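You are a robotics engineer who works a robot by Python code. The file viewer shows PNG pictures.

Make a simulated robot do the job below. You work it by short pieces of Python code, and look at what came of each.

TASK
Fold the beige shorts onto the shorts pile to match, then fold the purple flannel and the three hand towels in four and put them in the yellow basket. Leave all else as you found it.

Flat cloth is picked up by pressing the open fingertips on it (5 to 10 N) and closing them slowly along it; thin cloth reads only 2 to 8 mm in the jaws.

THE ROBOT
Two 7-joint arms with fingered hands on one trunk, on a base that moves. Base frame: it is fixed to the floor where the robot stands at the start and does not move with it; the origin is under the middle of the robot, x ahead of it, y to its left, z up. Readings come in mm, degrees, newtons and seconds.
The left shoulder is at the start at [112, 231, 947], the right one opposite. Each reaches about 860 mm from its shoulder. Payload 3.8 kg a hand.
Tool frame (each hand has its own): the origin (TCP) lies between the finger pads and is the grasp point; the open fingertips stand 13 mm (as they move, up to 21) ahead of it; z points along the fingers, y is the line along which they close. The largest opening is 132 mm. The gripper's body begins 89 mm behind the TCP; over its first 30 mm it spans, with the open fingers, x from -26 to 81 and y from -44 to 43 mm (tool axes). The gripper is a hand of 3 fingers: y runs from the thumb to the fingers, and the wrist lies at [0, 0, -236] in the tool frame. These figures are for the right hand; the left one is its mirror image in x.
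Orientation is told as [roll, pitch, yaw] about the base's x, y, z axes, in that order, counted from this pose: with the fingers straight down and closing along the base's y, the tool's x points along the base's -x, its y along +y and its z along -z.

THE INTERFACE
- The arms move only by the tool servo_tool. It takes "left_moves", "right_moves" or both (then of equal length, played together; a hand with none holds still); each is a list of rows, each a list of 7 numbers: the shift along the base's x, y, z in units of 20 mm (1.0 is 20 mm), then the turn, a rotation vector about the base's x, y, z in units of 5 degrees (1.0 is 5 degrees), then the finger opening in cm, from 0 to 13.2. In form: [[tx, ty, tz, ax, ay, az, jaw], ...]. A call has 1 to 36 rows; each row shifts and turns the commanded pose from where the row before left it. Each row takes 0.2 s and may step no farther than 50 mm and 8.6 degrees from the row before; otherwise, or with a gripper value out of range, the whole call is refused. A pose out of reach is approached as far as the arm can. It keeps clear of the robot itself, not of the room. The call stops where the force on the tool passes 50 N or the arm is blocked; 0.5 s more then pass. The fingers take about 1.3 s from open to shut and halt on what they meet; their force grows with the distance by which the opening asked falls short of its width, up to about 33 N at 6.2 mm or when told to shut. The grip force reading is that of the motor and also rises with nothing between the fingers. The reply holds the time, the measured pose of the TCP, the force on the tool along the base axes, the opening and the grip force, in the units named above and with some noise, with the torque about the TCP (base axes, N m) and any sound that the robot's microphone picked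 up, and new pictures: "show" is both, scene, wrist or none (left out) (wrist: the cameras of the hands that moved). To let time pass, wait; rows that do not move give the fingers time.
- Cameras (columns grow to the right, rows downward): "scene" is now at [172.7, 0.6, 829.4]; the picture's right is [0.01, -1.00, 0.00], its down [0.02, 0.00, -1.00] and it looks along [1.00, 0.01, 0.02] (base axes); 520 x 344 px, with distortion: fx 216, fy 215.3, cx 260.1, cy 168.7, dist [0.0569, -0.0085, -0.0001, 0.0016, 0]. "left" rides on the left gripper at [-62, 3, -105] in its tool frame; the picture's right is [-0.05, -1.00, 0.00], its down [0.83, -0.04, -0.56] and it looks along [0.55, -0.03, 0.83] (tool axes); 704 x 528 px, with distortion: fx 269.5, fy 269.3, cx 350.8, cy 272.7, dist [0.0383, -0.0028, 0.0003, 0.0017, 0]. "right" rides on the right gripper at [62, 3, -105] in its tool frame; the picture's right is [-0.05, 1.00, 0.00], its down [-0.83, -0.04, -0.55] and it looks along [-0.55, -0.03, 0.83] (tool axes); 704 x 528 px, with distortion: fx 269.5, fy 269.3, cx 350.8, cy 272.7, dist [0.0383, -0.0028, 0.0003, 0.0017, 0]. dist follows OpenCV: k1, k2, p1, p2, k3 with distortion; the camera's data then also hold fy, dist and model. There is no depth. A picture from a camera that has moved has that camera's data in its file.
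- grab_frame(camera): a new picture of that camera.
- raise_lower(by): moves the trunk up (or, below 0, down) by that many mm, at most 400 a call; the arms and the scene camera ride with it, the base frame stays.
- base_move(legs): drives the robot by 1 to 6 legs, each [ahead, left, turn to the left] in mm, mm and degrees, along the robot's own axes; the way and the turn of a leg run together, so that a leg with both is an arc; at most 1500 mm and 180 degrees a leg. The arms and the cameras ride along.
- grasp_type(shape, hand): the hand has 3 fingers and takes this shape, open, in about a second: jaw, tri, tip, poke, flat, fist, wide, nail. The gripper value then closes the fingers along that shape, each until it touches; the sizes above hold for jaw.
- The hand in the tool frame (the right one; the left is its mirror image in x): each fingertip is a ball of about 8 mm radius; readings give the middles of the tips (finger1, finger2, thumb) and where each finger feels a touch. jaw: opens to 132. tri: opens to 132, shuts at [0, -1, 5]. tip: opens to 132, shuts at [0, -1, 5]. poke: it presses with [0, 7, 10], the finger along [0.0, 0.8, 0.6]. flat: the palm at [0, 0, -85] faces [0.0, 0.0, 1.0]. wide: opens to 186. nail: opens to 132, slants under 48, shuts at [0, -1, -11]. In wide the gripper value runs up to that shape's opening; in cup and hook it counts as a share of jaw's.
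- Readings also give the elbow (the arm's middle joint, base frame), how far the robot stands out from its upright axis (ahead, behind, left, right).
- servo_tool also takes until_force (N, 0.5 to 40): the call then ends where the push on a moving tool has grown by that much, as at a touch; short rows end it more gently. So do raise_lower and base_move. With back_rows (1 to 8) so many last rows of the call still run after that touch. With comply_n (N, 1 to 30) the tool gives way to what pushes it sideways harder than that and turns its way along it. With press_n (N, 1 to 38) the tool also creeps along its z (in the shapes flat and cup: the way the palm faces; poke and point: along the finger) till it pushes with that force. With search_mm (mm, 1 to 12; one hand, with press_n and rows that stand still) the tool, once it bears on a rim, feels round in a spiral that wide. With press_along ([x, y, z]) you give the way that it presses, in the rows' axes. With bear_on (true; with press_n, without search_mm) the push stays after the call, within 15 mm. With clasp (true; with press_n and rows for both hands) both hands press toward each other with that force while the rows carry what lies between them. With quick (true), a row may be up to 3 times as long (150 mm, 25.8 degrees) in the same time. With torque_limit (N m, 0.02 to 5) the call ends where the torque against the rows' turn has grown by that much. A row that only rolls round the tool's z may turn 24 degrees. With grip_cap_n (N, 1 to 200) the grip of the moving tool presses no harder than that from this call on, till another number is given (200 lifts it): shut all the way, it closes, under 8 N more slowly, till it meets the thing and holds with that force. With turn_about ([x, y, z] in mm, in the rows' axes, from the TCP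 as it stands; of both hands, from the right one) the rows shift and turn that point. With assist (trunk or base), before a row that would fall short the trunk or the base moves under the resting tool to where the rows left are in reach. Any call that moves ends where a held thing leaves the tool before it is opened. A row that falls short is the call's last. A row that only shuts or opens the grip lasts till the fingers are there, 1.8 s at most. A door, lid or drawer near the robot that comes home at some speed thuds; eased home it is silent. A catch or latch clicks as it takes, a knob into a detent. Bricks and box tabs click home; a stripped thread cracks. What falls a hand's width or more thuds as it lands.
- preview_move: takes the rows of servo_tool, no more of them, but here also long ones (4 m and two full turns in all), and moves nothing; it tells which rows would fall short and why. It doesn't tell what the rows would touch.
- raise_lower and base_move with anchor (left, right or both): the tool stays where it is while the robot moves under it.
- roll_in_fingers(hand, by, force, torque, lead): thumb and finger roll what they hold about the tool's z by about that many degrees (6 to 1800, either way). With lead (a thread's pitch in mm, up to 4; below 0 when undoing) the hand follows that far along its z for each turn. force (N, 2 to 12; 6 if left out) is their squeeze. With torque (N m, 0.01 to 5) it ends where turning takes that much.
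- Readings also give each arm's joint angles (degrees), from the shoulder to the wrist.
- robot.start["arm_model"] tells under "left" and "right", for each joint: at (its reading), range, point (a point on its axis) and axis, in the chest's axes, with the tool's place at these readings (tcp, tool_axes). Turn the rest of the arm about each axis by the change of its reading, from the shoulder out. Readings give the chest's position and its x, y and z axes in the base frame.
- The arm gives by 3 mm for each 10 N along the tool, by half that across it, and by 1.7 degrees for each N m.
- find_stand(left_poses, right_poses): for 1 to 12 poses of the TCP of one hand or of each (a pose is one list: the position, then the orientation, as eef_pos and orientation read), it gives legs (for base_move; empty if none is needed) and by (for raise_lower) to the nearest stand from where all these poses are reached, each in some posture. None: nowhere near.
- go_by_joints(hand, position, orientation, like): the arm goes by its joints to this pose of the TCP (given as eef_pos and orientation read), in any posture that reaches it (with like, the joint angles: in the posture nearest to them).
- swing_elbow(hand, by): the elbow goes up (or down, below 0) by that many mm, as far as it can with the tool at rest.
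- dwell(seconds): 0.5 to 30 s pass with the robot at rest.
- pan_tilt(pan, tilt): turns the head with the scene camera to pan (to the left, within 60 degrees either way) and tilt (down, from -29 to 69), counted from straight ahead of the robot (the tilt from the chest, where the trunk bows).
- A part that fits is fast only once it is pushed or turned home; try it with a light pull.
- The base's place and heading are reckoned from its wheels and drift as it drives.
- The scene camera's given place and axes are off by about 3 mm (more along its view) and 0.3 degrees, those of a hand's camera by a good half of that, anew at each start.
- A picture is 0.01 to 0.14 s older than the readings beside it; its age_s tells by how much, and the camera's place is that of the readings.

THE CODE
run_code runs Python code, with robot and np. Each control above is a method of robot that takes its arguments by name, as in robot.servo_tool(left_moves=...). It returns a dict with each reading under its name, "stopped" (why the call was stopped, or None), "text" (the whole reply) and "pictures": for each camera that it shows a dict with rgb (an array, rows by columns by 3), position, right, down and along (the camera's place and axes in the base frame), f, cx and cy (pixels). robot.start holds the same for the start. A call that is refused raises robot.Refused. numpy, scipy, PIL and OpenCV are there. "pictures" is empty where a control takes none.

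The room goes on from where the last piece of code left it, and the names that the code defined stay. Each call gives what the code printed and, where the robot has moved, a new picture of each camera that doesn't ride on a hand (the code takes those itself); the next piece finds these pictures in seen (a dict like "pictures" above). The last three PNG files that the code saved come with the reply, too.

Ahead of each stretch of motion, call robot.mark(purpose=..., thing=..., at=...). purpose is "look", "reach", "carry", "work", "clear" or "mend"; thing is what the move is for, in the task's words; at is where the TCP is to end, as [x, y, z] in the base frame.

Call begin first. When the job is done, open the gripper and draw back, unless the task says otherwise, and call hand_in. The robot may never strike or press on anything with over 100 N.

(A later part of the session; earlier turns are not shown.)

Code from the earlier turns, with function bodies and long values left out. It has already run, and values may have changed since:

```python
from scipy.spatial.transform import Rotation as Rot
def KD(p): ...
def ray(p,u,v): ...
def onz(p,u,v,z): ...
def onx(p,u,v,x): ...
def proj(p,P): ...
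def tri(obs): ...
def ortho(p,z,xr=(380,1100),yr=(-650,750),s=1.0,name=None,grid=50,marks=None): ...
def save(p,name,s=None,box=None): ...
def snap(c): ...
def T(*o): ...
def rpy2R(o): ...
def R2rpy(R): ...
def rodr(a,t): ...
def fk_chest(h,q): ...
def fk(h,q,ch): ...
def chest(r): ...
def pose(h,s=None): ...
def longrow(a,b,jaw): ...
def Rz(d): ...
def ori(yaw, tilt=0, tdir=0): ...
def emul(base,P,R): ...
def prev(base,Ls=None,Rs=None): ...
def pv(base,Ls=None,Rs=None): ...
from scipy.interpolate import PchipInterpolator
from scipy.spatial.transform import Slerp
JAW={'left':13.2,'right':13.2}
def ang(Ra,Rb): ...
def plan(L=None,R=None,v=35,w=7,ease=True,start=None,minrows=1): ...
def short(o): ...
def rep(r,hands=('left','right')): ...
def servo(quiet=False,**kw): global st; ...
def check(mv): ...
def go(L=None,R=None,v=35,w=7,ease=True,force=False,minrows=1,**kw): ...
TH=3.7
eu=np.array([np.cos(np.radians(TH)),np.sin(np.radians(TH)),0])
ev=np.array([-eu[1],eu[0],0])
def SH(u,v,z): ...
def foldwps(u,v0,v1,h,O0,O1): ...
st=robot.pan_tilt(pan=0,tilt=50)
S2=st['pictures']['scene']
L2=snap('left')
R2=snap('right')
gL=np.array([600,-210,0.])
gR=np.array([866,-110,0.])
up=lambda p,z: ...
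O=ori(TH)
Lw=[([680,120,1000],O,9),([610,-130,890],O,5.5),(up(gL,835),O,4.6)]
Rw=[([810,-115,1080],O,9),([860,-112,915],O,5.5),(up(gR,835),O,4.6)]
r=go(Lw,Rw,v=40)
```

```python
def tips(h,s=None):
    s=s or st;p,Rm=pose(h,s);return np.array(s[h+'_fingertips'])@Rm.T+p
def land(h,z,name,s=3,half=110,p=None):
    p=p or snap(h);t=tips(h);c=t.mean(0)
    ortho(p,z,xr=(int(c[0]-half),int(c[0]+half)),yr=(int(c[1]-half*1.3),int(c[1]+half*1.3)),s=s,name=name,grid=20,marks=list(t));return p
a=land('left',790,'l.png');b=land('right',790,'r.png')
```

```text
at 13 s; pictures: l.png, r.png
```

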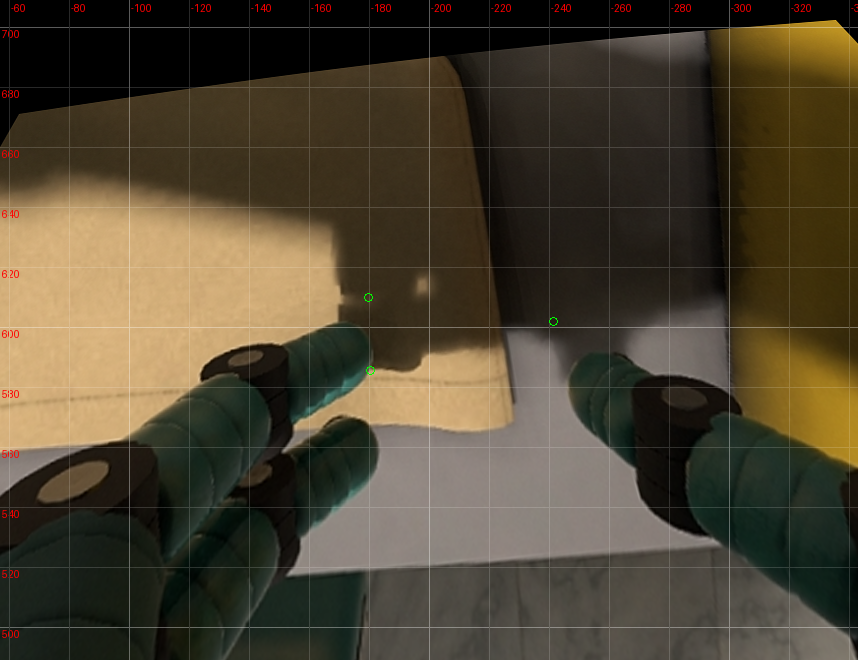

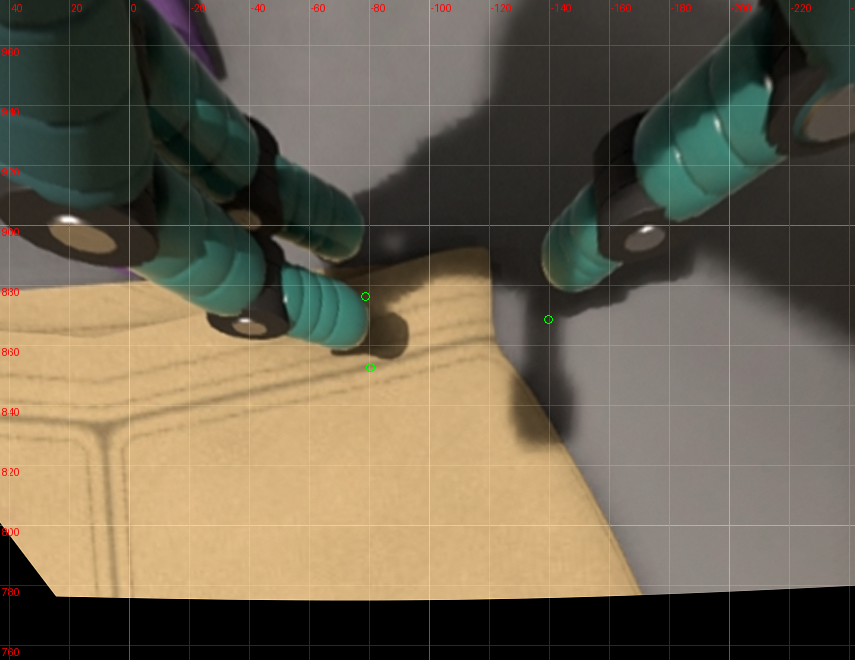

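```python
gL=np.array([601,-206,0.]);gR=np.array([863,-106,0.])
robot.mark(purpose='reach',thing='beige shorts',at=[863,-106,796])
r=go([(up(gL,802),O,4.6)],[(up(gR,802),O,4.6)],v=14)
def still(j,n=1): return [[0,0,0,0,0,0,float(j)] for _ in range(n)]
r=servo(left_moves=still(4.6,4),right_moves=still(4.6,4),press_n=6)
print(r['text'])
```

```text
t 14.8 stopped: None
  left [601.6, -206.4, 802.2] [-0.2, -0.4, 3.6] F [-0.7, 0.5, 0.2] open 45.6 grip 0.0 q [104, -11, -98, 70, -85, 65, 11]
  right [863.5, -106.6, 804.5] [-0.1, 0.0, 3.8] F [0.2, -0.2, -0.1] open 45.5 grip 0.0 q [84, 39, -86, 71, 89, -71, -41]
  > left joints allow a turn about the tool's z of: [180.0, -160.0]
  > right joints allow a turn about the tool's z of: [210.0, -130.0]
t 16.1 stopped: None
  left [600.5, -206.9, 796.5] [0.1, -0.4, 3.7] F [-1.0, 0.0, 6.5] open 45.7 grip 0.2 q [103, -12, -99, 69, -85, 64, 10]
  right [863.4, -105.3, 796.4] [0.2, -0.1, 3.8] F [-0.8, 0.0, 6.5] open 45.5 grip 0.0 q [83, 38, -86, 70, 88, -70, -41]
  > left joints allow a turn about the tool's z of: [180.0, -160.0]
  > right joints allow a turn about the tool's z of: [210.0, -130.0]
t: 16.1
left_eef_pos: [600.5, -206.9, 796.5]
left_orientation: [0.1, -0.4, 3.7]
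left_wrist_force: [-1.0, 0.0, 6.5]
left_mean force: [-0.23, 0.1, 1.86]
left_torque: [0.23, 0.02, -0.05]
left_opening: 45.7
left_grip_force: 0.2
left_shape: jaw
left_fingertips: [[-11.8, 29.9, 5.1], [12.4, 30.8, 4.8], [0.3, -32.0, 4.3]]
left_joint angles: [103.4, -11.5, -98.9, 69.0, -85.1, 64.5, 10.3]
left_elbow: [604.2, 65.2, 1155.2]
right_eef_pos: [863.4, -105.3, 796.4]
right_orientation: [0.2, -0.1, 3.8]
right_wrist_force: [-0.8, 0.0, 6.5]
right_mean force: [-0.19, -0.23, 2.13]
right_torque: [0.17, -0.02, 0.02]
right_opening: 45.5
right_grip_force: 0.0
right_shape: jaw
right_fingertips: [[11.9, 30.7, 5.0], [-11.5, 30.4, 4.1], [-0.3, -30.7, 3.4]]
right_joint angles: [82.9, 38.2, -86.1, 69.7, 88.2, -70.1, -41.1]
right_elbow: [670.3, -312.4, 1132.8]
left joints allow a turn about the tool's z of: [180.0, -160.0]
right joints allow a turn about the tool's z of: [210.0, -130.0]
trunk travel left (down, up): [-475.0, 7.0]
robot x, y, heading: [318.9, -3.4, 3.9]
stands out: [592.0, 280.0, 323.0, 408.0]
chest position: [302.4, -2.0, 1179.6]
chest axes: [[0.9863, 0.0646, -0.152], [-0.0654, 0.9979, -0.0002], [0.1517, 0.0101, 0.9884]]
head pan, tilt: [0.0, 49.9]
at 16 s; pictures: scene
```

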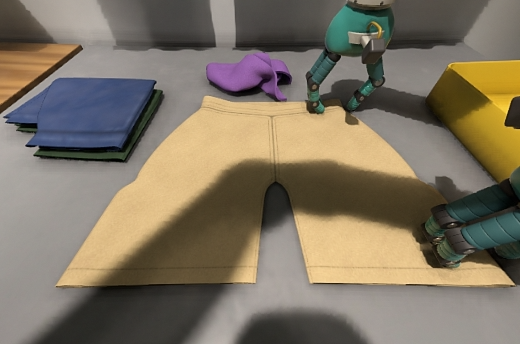

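```python
def closerows(j0,n=7): return [[0,0,0,0,0,0,float(j)] for j in np.linspace(j0,0,n+1)[1:]]+still(0,2)
r=servo(left_moves=closerows(4.6),right_moves=closerows(4.6),press_n=6)
save(snap('left'),'l.png',box=(200,130,500,355));save(snap('right'),'r.png',box=(200,130,500,355))
```

```text
t 20.8 stopped: None
  left [603.3, -206.5, 795.2] [0.0, -0.5, 3.6] F [1.2, 0.2, 5.5] open 3.0 grip 32.4 q [104, -11, -99, 69, -85, 64, 10]
  right [863.1, -104.9, 794.3] [0.0, 0.0, 3.8] F [0.1, -1.8, 4.6] open 10.3 grip 33.1 q [83, 38, -86, 70, 88, -70, -41]
  > left joints allow a turn about the tool's z of: [180.0, -160.0]
  > right joints allow a turn about the tool's z of: [210.0, -130.0]
at 21 s; pictures: scene, l.png, r.png
```

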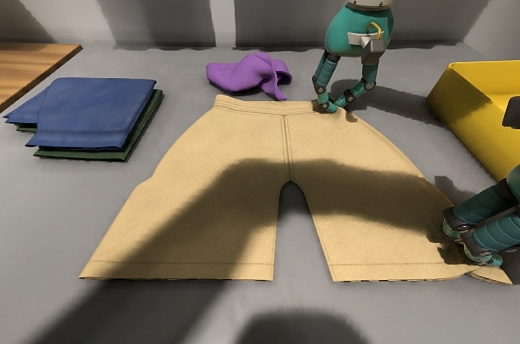

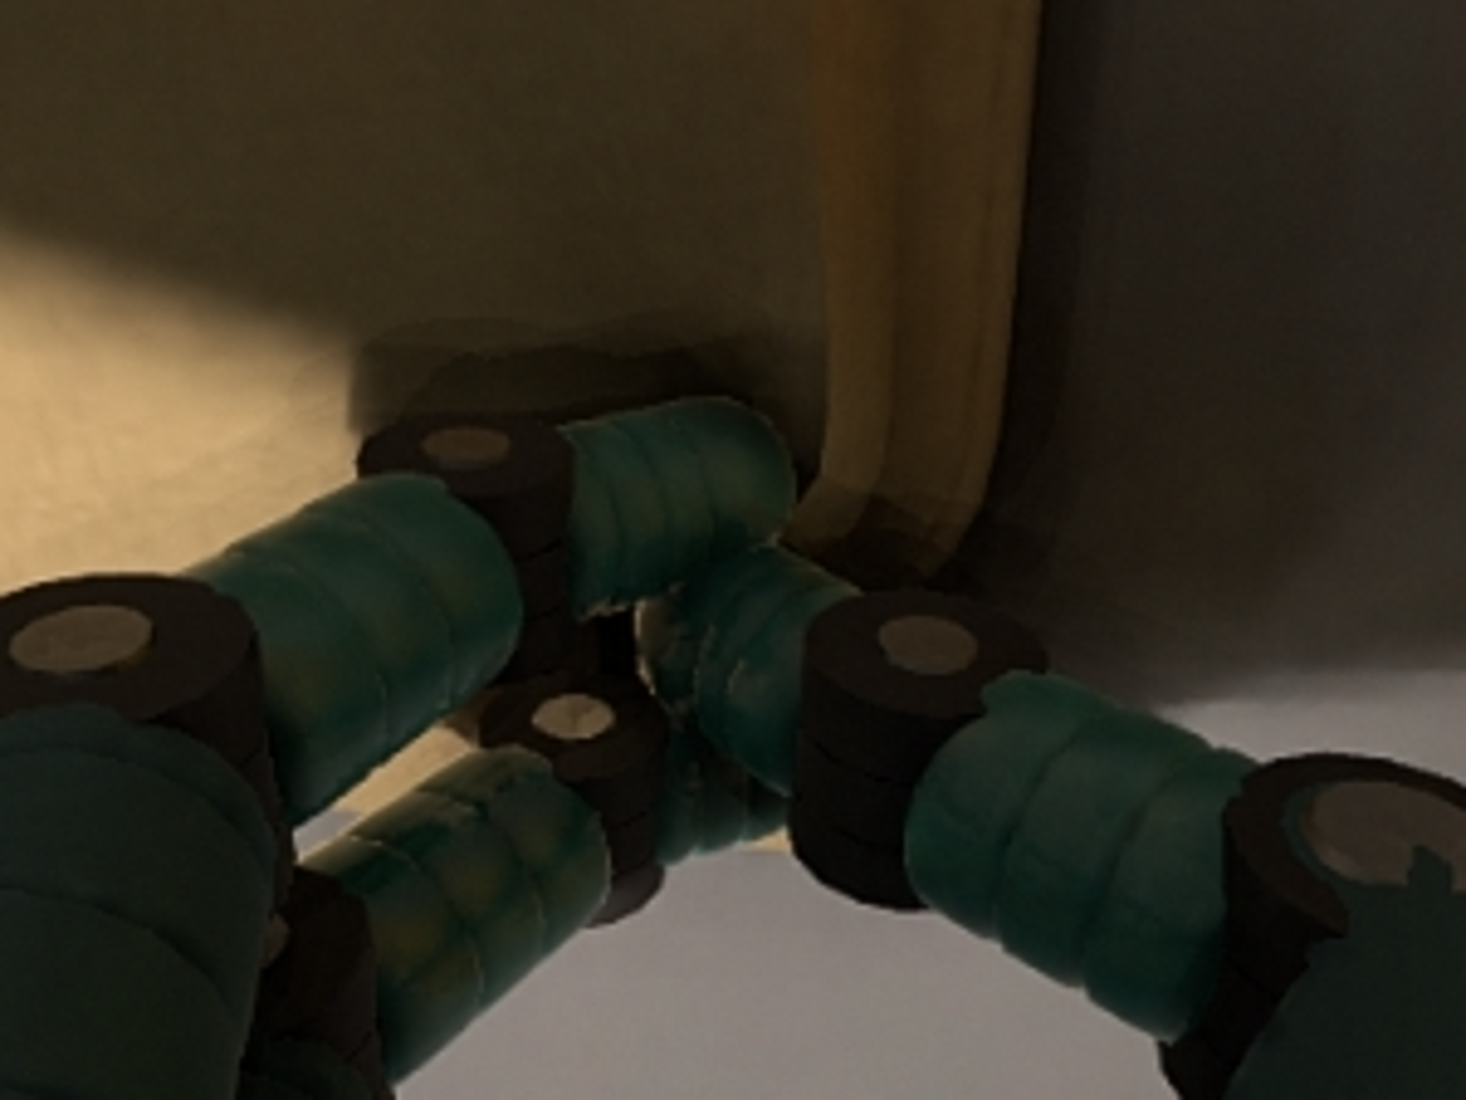

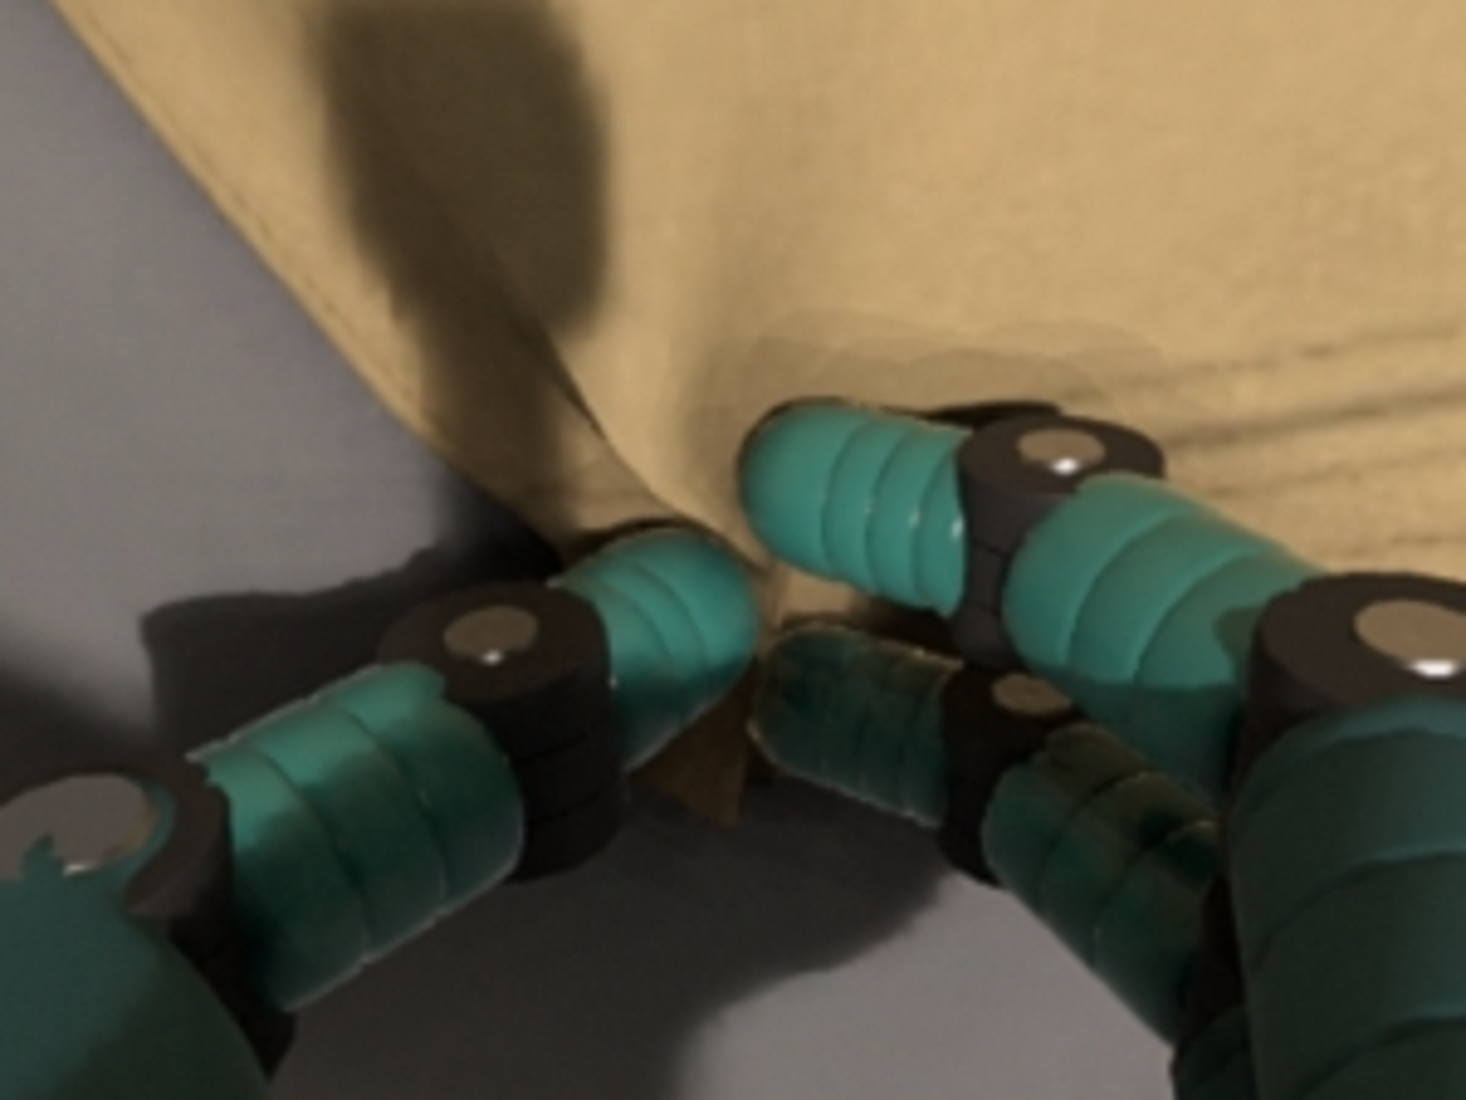

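```python
S3=seen['scene']
ortho(S3,784,xr=(480,1000),yr=(-350,350),s=2,name='o1.png')
robot.mark(purpose='work',thing='beige shorts',at=[862,-90,850])
r=go([([601,-200,825],O,0),([600,-180,870],O,0)],[([863,-102,818],O,0),([862,-90,848],O,0)],v=18)
save(snap('left'),'l.png',1.5);save(snap('right'),'r.png',1.5)
```

```text
t 23.2 stopped: None
  left [599.3, -180.0, 868.0] [-0.1, 0.1, 3.9] F [1.2, 0.5, 0.4] open 0.0 grip 33.3 q [110, -2, -93, 83, -82, 68, 15]
  right [863.0, -89.8, 846.7] [-0.1, 0.0, 3.8] F [-0.8, -0.6, 0.1] open 8.6 grip 33.3 q [87, 40, -84, 73, 90, -75, -38]
  > left joints allow a turn about the tool's z of: [180.0, -160.0]
  > right joints allow a turn about the tool's z of: [210.0, -130.0]
at 24 s; pictures: scene, o1.png, l.png, r.png
```

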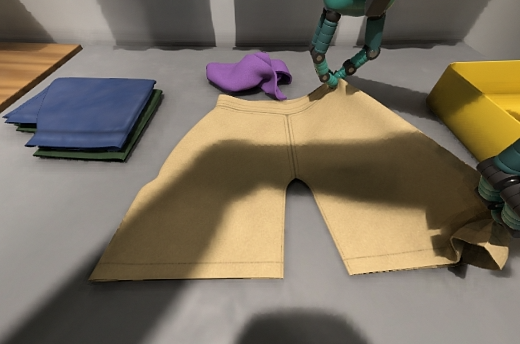

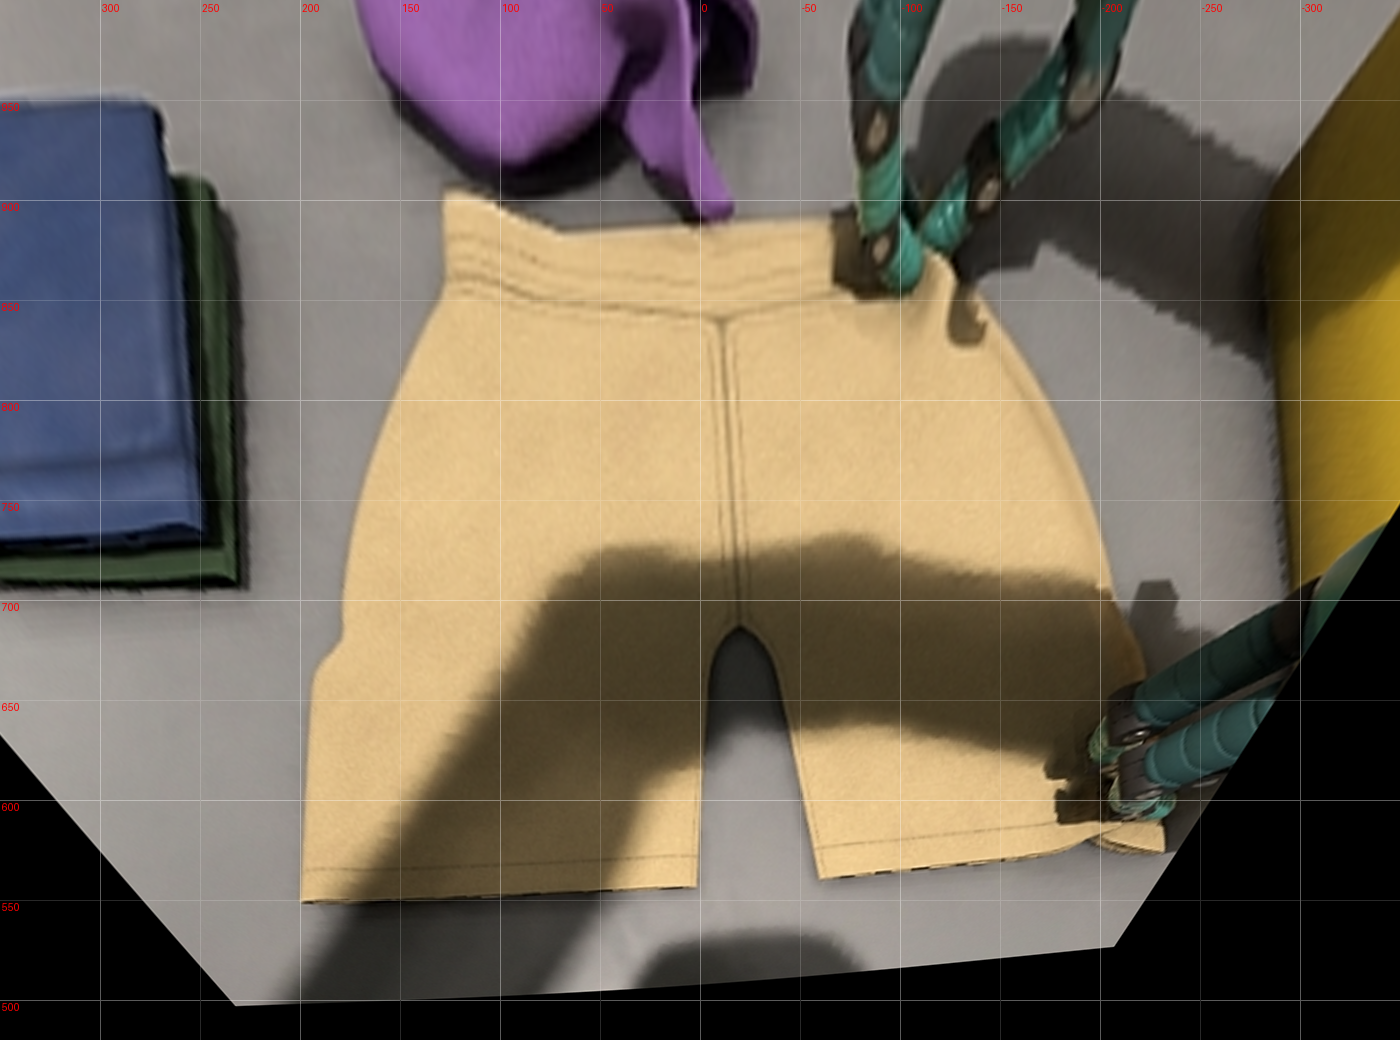

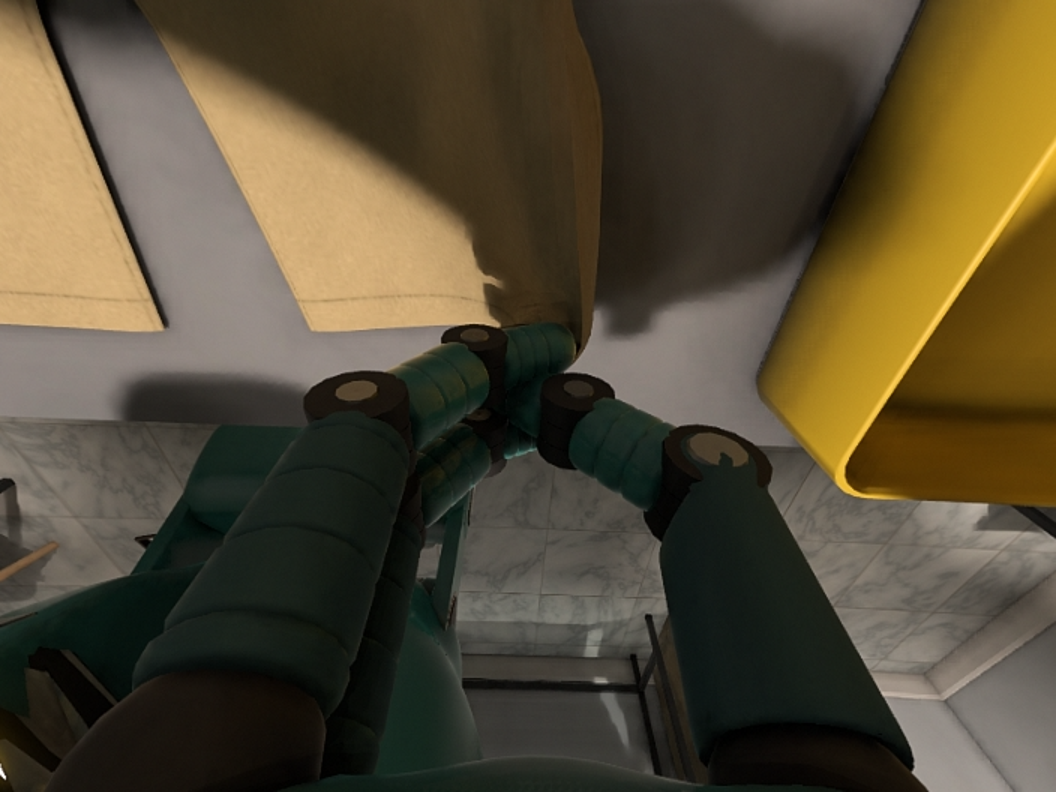

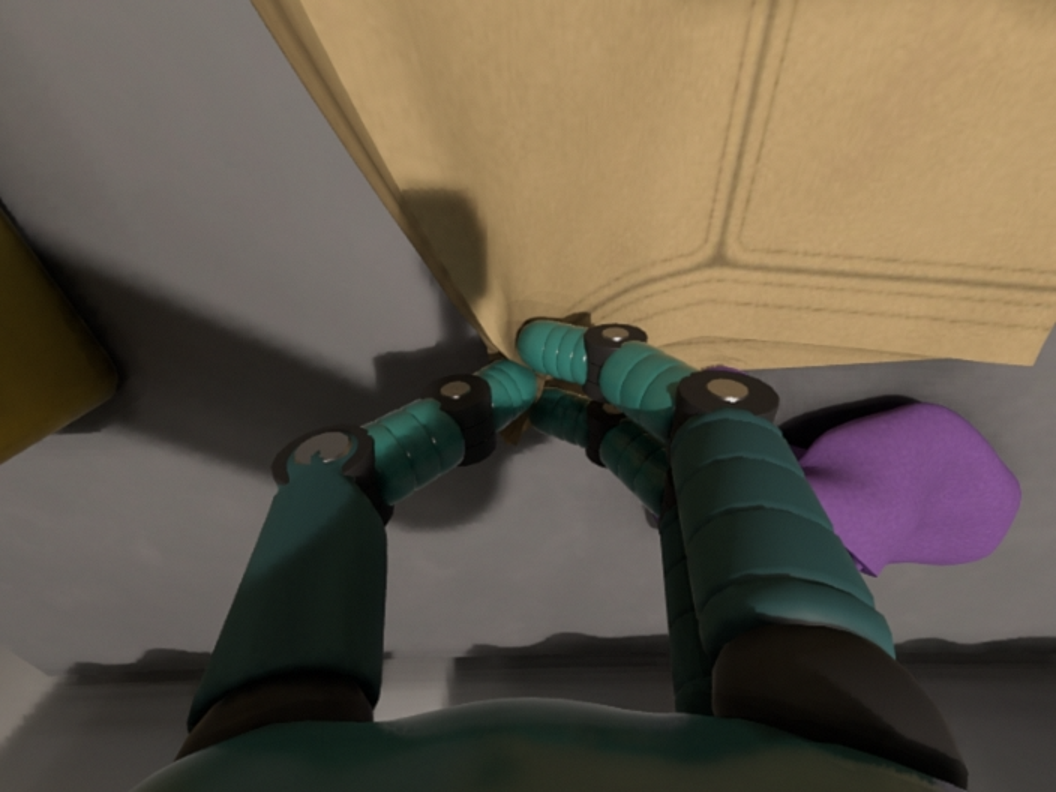

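```python
S4=seen['scene']
save(S4,'z.png',box=(380,130,520,300))
ortho(S4,784,xr=(480,1000),yr=(-350,350),s=2,name='o1.png')
print(st['text'])
```

```text
t: 23.2
left_eef_pos: [599.3, -180.0, 868.0]
left_orientation: [-0.1, 0.1, 3.9]
left_wrist_force: [1.2, 0.5, 0.4]
left_torque: [-0.02, -0.03, 0.02]
left_opening: 0.0
left_grip_force: 33.3
left_shape: jaw
left_fingertips: [[-11.7, -4.0, 1.1], [12.5, -4.7, -0.1], [-0.3, 4.0, -2.4]]
left_joint angles: [110.1, -1.5, -93.2, 83.3, -82.3, 67.9, 14.8]
left_elbow: [624.8, 100.0, 1212.3]
right_eef_pos: [863.0, -89.8, 846.7]
right_orientation: [-0.1, 0.0, 3.8]
right_wrist_force: [-0.8, -0.6, 0.1]
right_torque: [0.0, 0.02, 0.01]
right_opening: 8.6
right_grip_force: 33.3
right_shape: jaw
right_fingertips: [[12.6, 6.2, 3.6], [-12.1, 6.2, 2.9], [-0.5, -5.4, -0.1]]
right_joint angles: [86.9, 39.5, -83.6, 73.4, 89.6, -75.3, -38.3]
right_elbow: [674.2, -308.1, 1158.0]
left joints allow a turn about the tool's z of: [180.0, -160.0]
right joints allow a turn about the tool's z of: [210.0, -130.0]
trunk travel left (down, up): [-475.0, 7.0]
robot x, y, heading: [318.9, -3.4, 3.9]
stands out: [591.0, 280.0, 319.0, 406.0]
chest position: [303.3, -1.4, 1178.5]
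chest axes: [[0.986, 0.0647, -0.1536], [-0.0654, 0.9979, 0.0], [0.1532, 0.01, 0.9881]]
head pan, tilt: [0.0, 49.9]
at 24 s; pictures: z.png, o1.png
```

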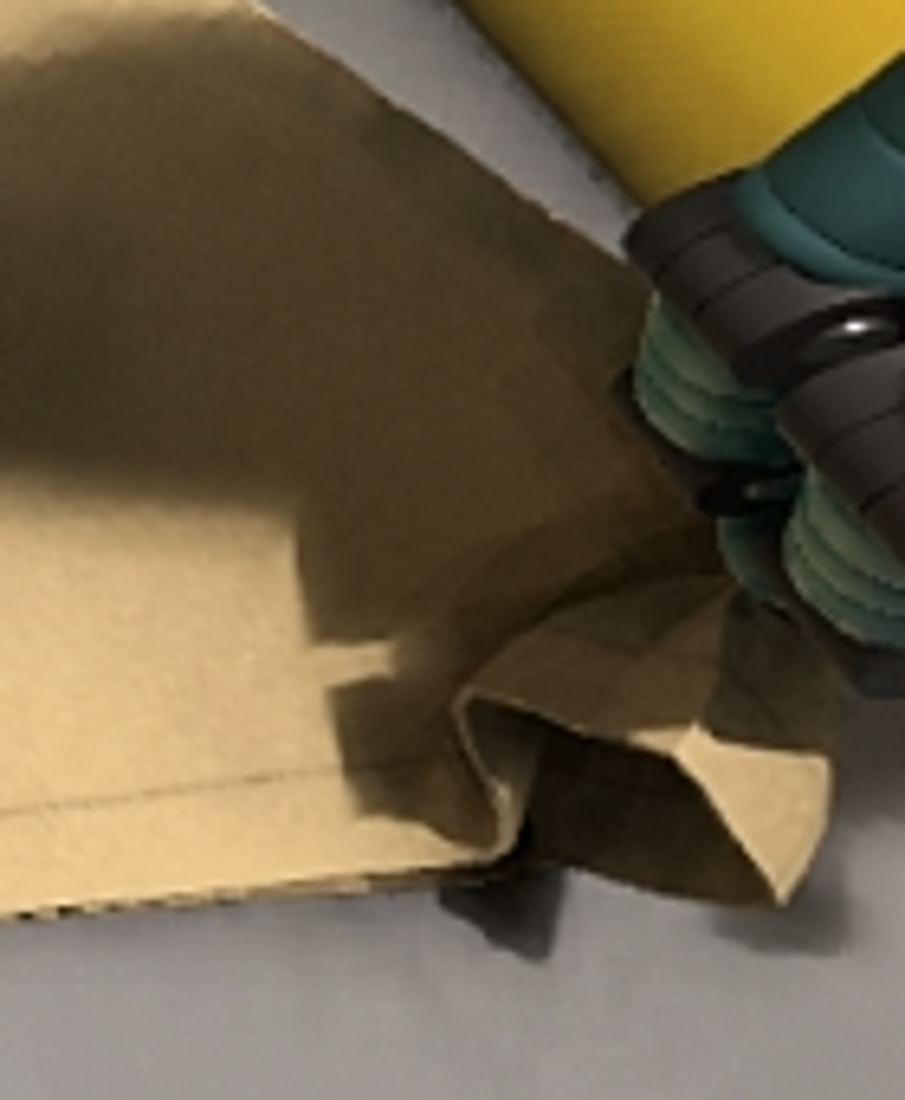

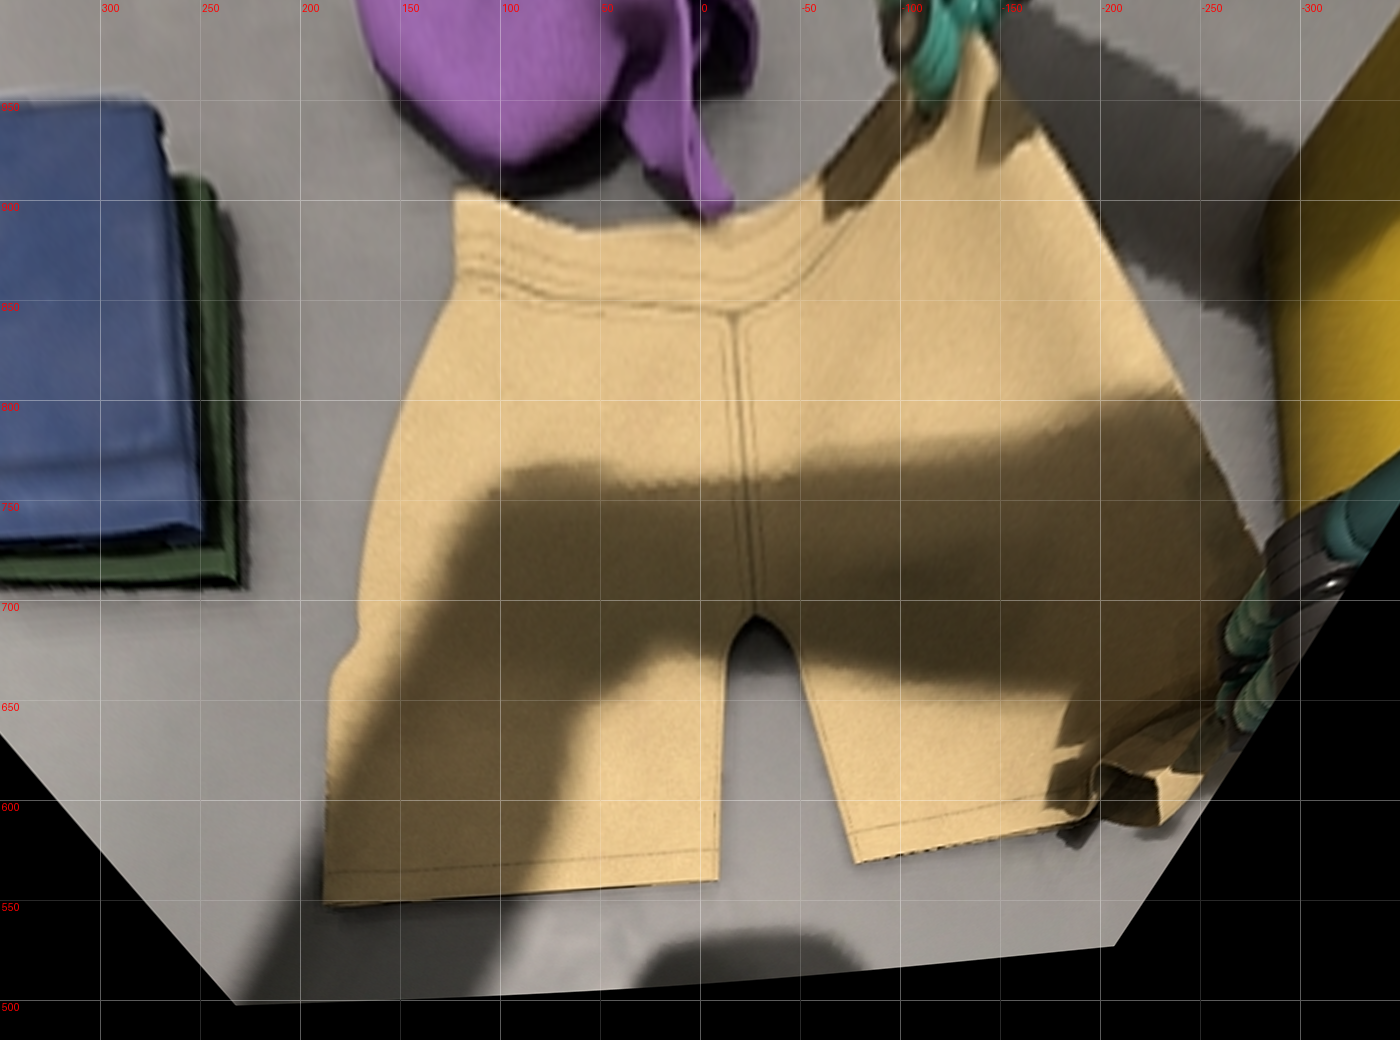

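```python
Lw=[([597,-120,905],ori(TH,0,-90)),([592,-40,922],ori(TH,8,-86)),([587,40,905],ori(TH,18,-86)),([583,110,865],ori(TH,28,-86)),([581,160,826],ori(TH,35,-86))]
Rw=[([863,-62,862],O),([860,-20,870],O),([857,25,861],O),([855,66,841],O),([854,95,820],O)]
print(check(plan(Lw,Rw,v=25)))
robot.mark(purpose='work',thing='beige shorts',at=[854,95,820])
r=go(Lw,Rw,v=25)
S=snap('scene');save(S,'s.png',3)
ortho(snap('right'),790,xr=(480,1000),yr=(-250,350),s=2,name='o1.png')
save(snap('left'),'l.png',1.5)
```

```text
every row is in reach
t 24.8 stopped: stopped in row 4 (left hand): the held thing left the tool; the commanded pose is now the measured one
  left [599.0, -162.6, 881.3] [-0.1, 0.2, 3.8] F [1.1, -0.2, -0.3] open 0.0 grip 32.7 q [111, 2, -92, 88, -82, 68, 16]
  right [861.1, -83.2, 850.6] [0.0, 0.0, 3.8] F [-0.2, -0.1, -0.1] open 8.6 grip 32.8 q [88, 39, -83, 73, 90, -76, -38]
  > left joints allow a turn about the tool's z of: [180.0, -160.0]
  > right joints allow a turn about the tool's z of: [210.0, -130.0]
  > stopped in row 4 (left hand): the held thing left the tool; the commanded pose is now the measured one
at 28 s; pictures: scene, s.png, o1.png, l.png
```

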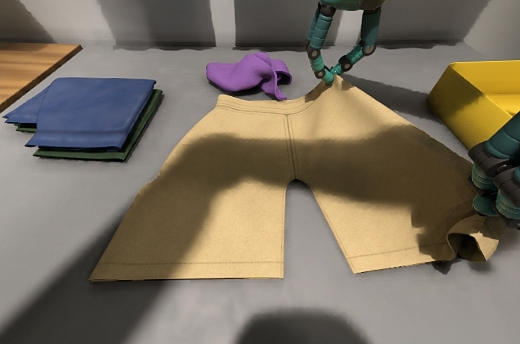

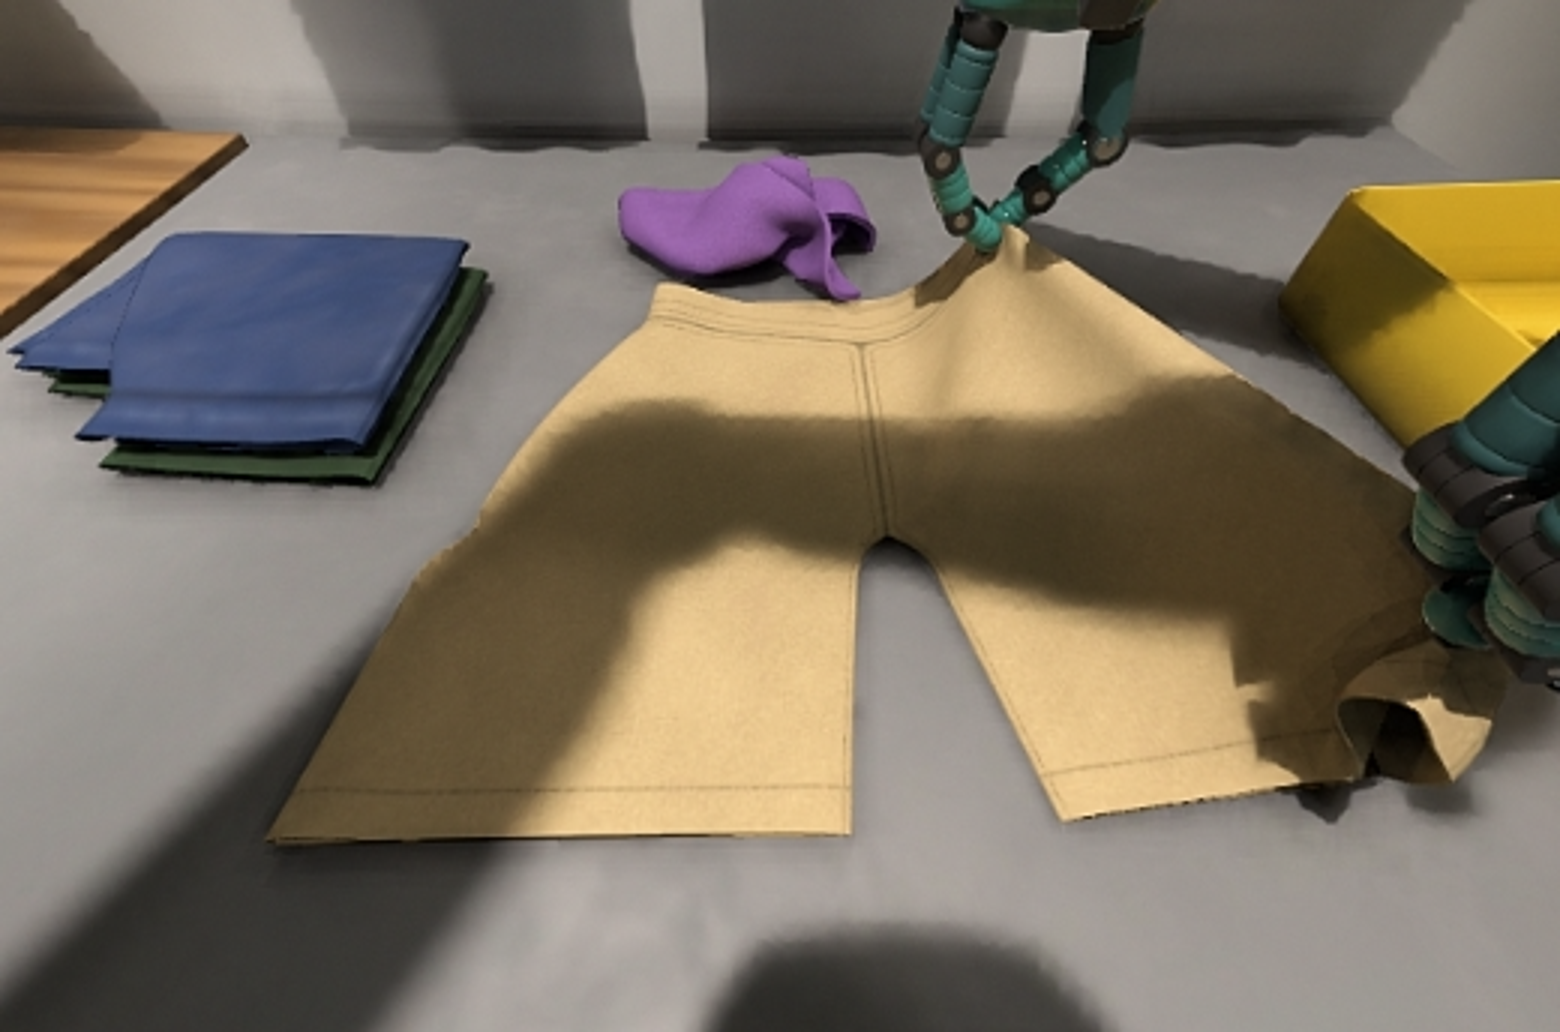

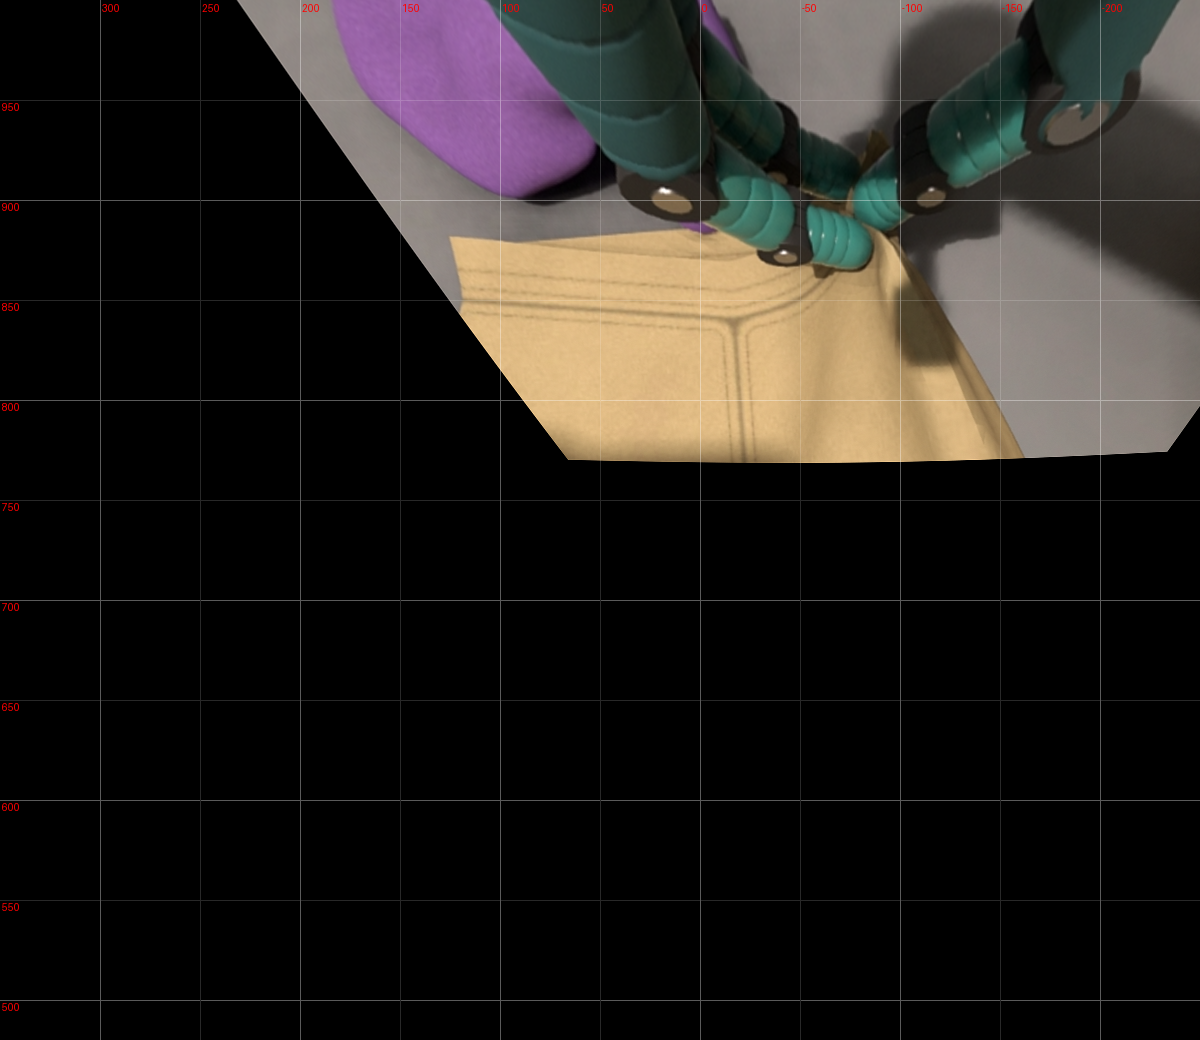

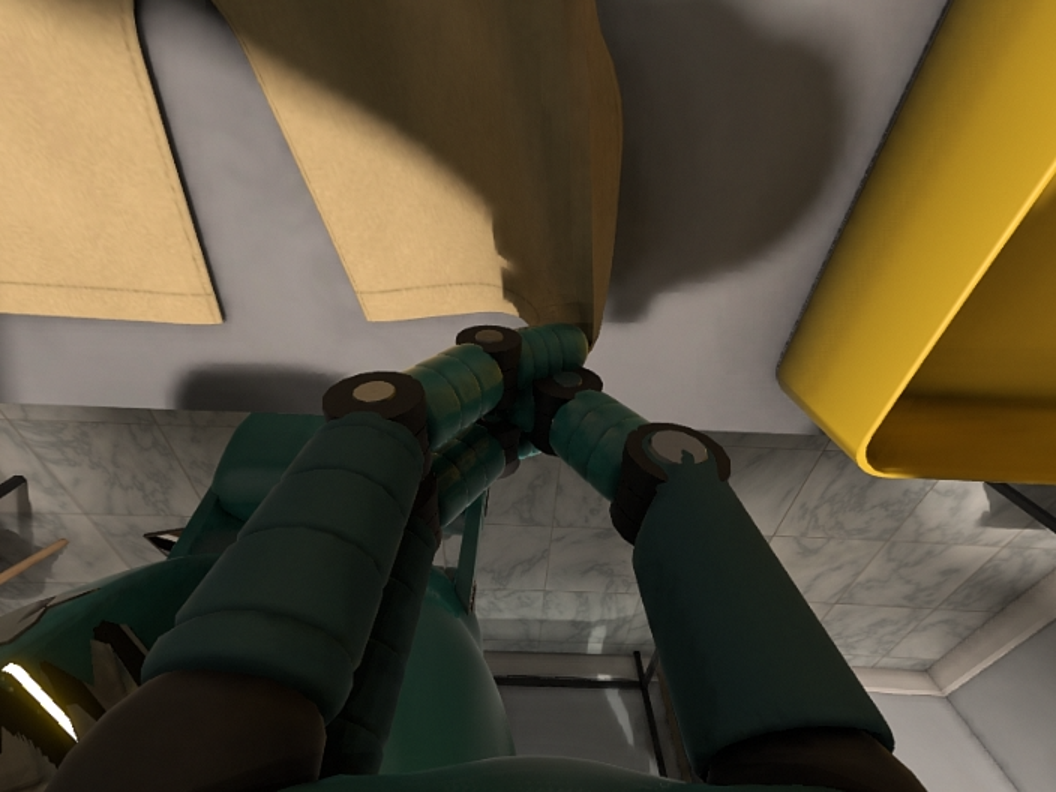

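```python
print(st['left_fingertips'],st['right_fingertips'])
r=go(Lw,Rw,v=25)
print(st['left_fingertips'],st['right_fingertips'])
S=snap('scene');save(S,'s.png',3)
save(snap('right'),'r.png',1.5)
save(snap('left'),'l.png',1.5)
```

```text
[[-12.0, -7.2, 1.3], [11.8, -7.9, 0.9], [-0.3, 7.5, -1.9]] [[12.6, 6.2, 3.6], [-12.1, 6.2, 2.9], [-0.5, -5.4, -0.1]]
t 33.7 stopped: None
  left [580.9, 159.9, 826.8] [-34.9, -0.3, 3.8] F [0.5, 0.6, 0.4] open 0.0 grip 32.9 q [85, 78, -114, 133, -105, 18, -21]
  right [853.4, 96.6, 820.5] [-0.1, 0.1, 3.8] F [-0.5, 0.3, -0.4] open 8.6 grip 32.8 q [92, 4, -83, 35, 90, -77, -41]
  > left joints allow a turn about the tool's z of: [210.0, -200.0]
  > right joints allow a turn about the tool's z of: [210.0, -130.0]
[[-12.1, -8.5, 1.1], [12.0, -8.7, -0.5], [-0.1, 10.3, -2.3]] [[12.6, 6.2, 3.6], [-12.1, 6.2, 2.9], [-0.5, -5.4, -0.1]]
at 36 s; pictures: scene, s.png, r.png, l.png
```

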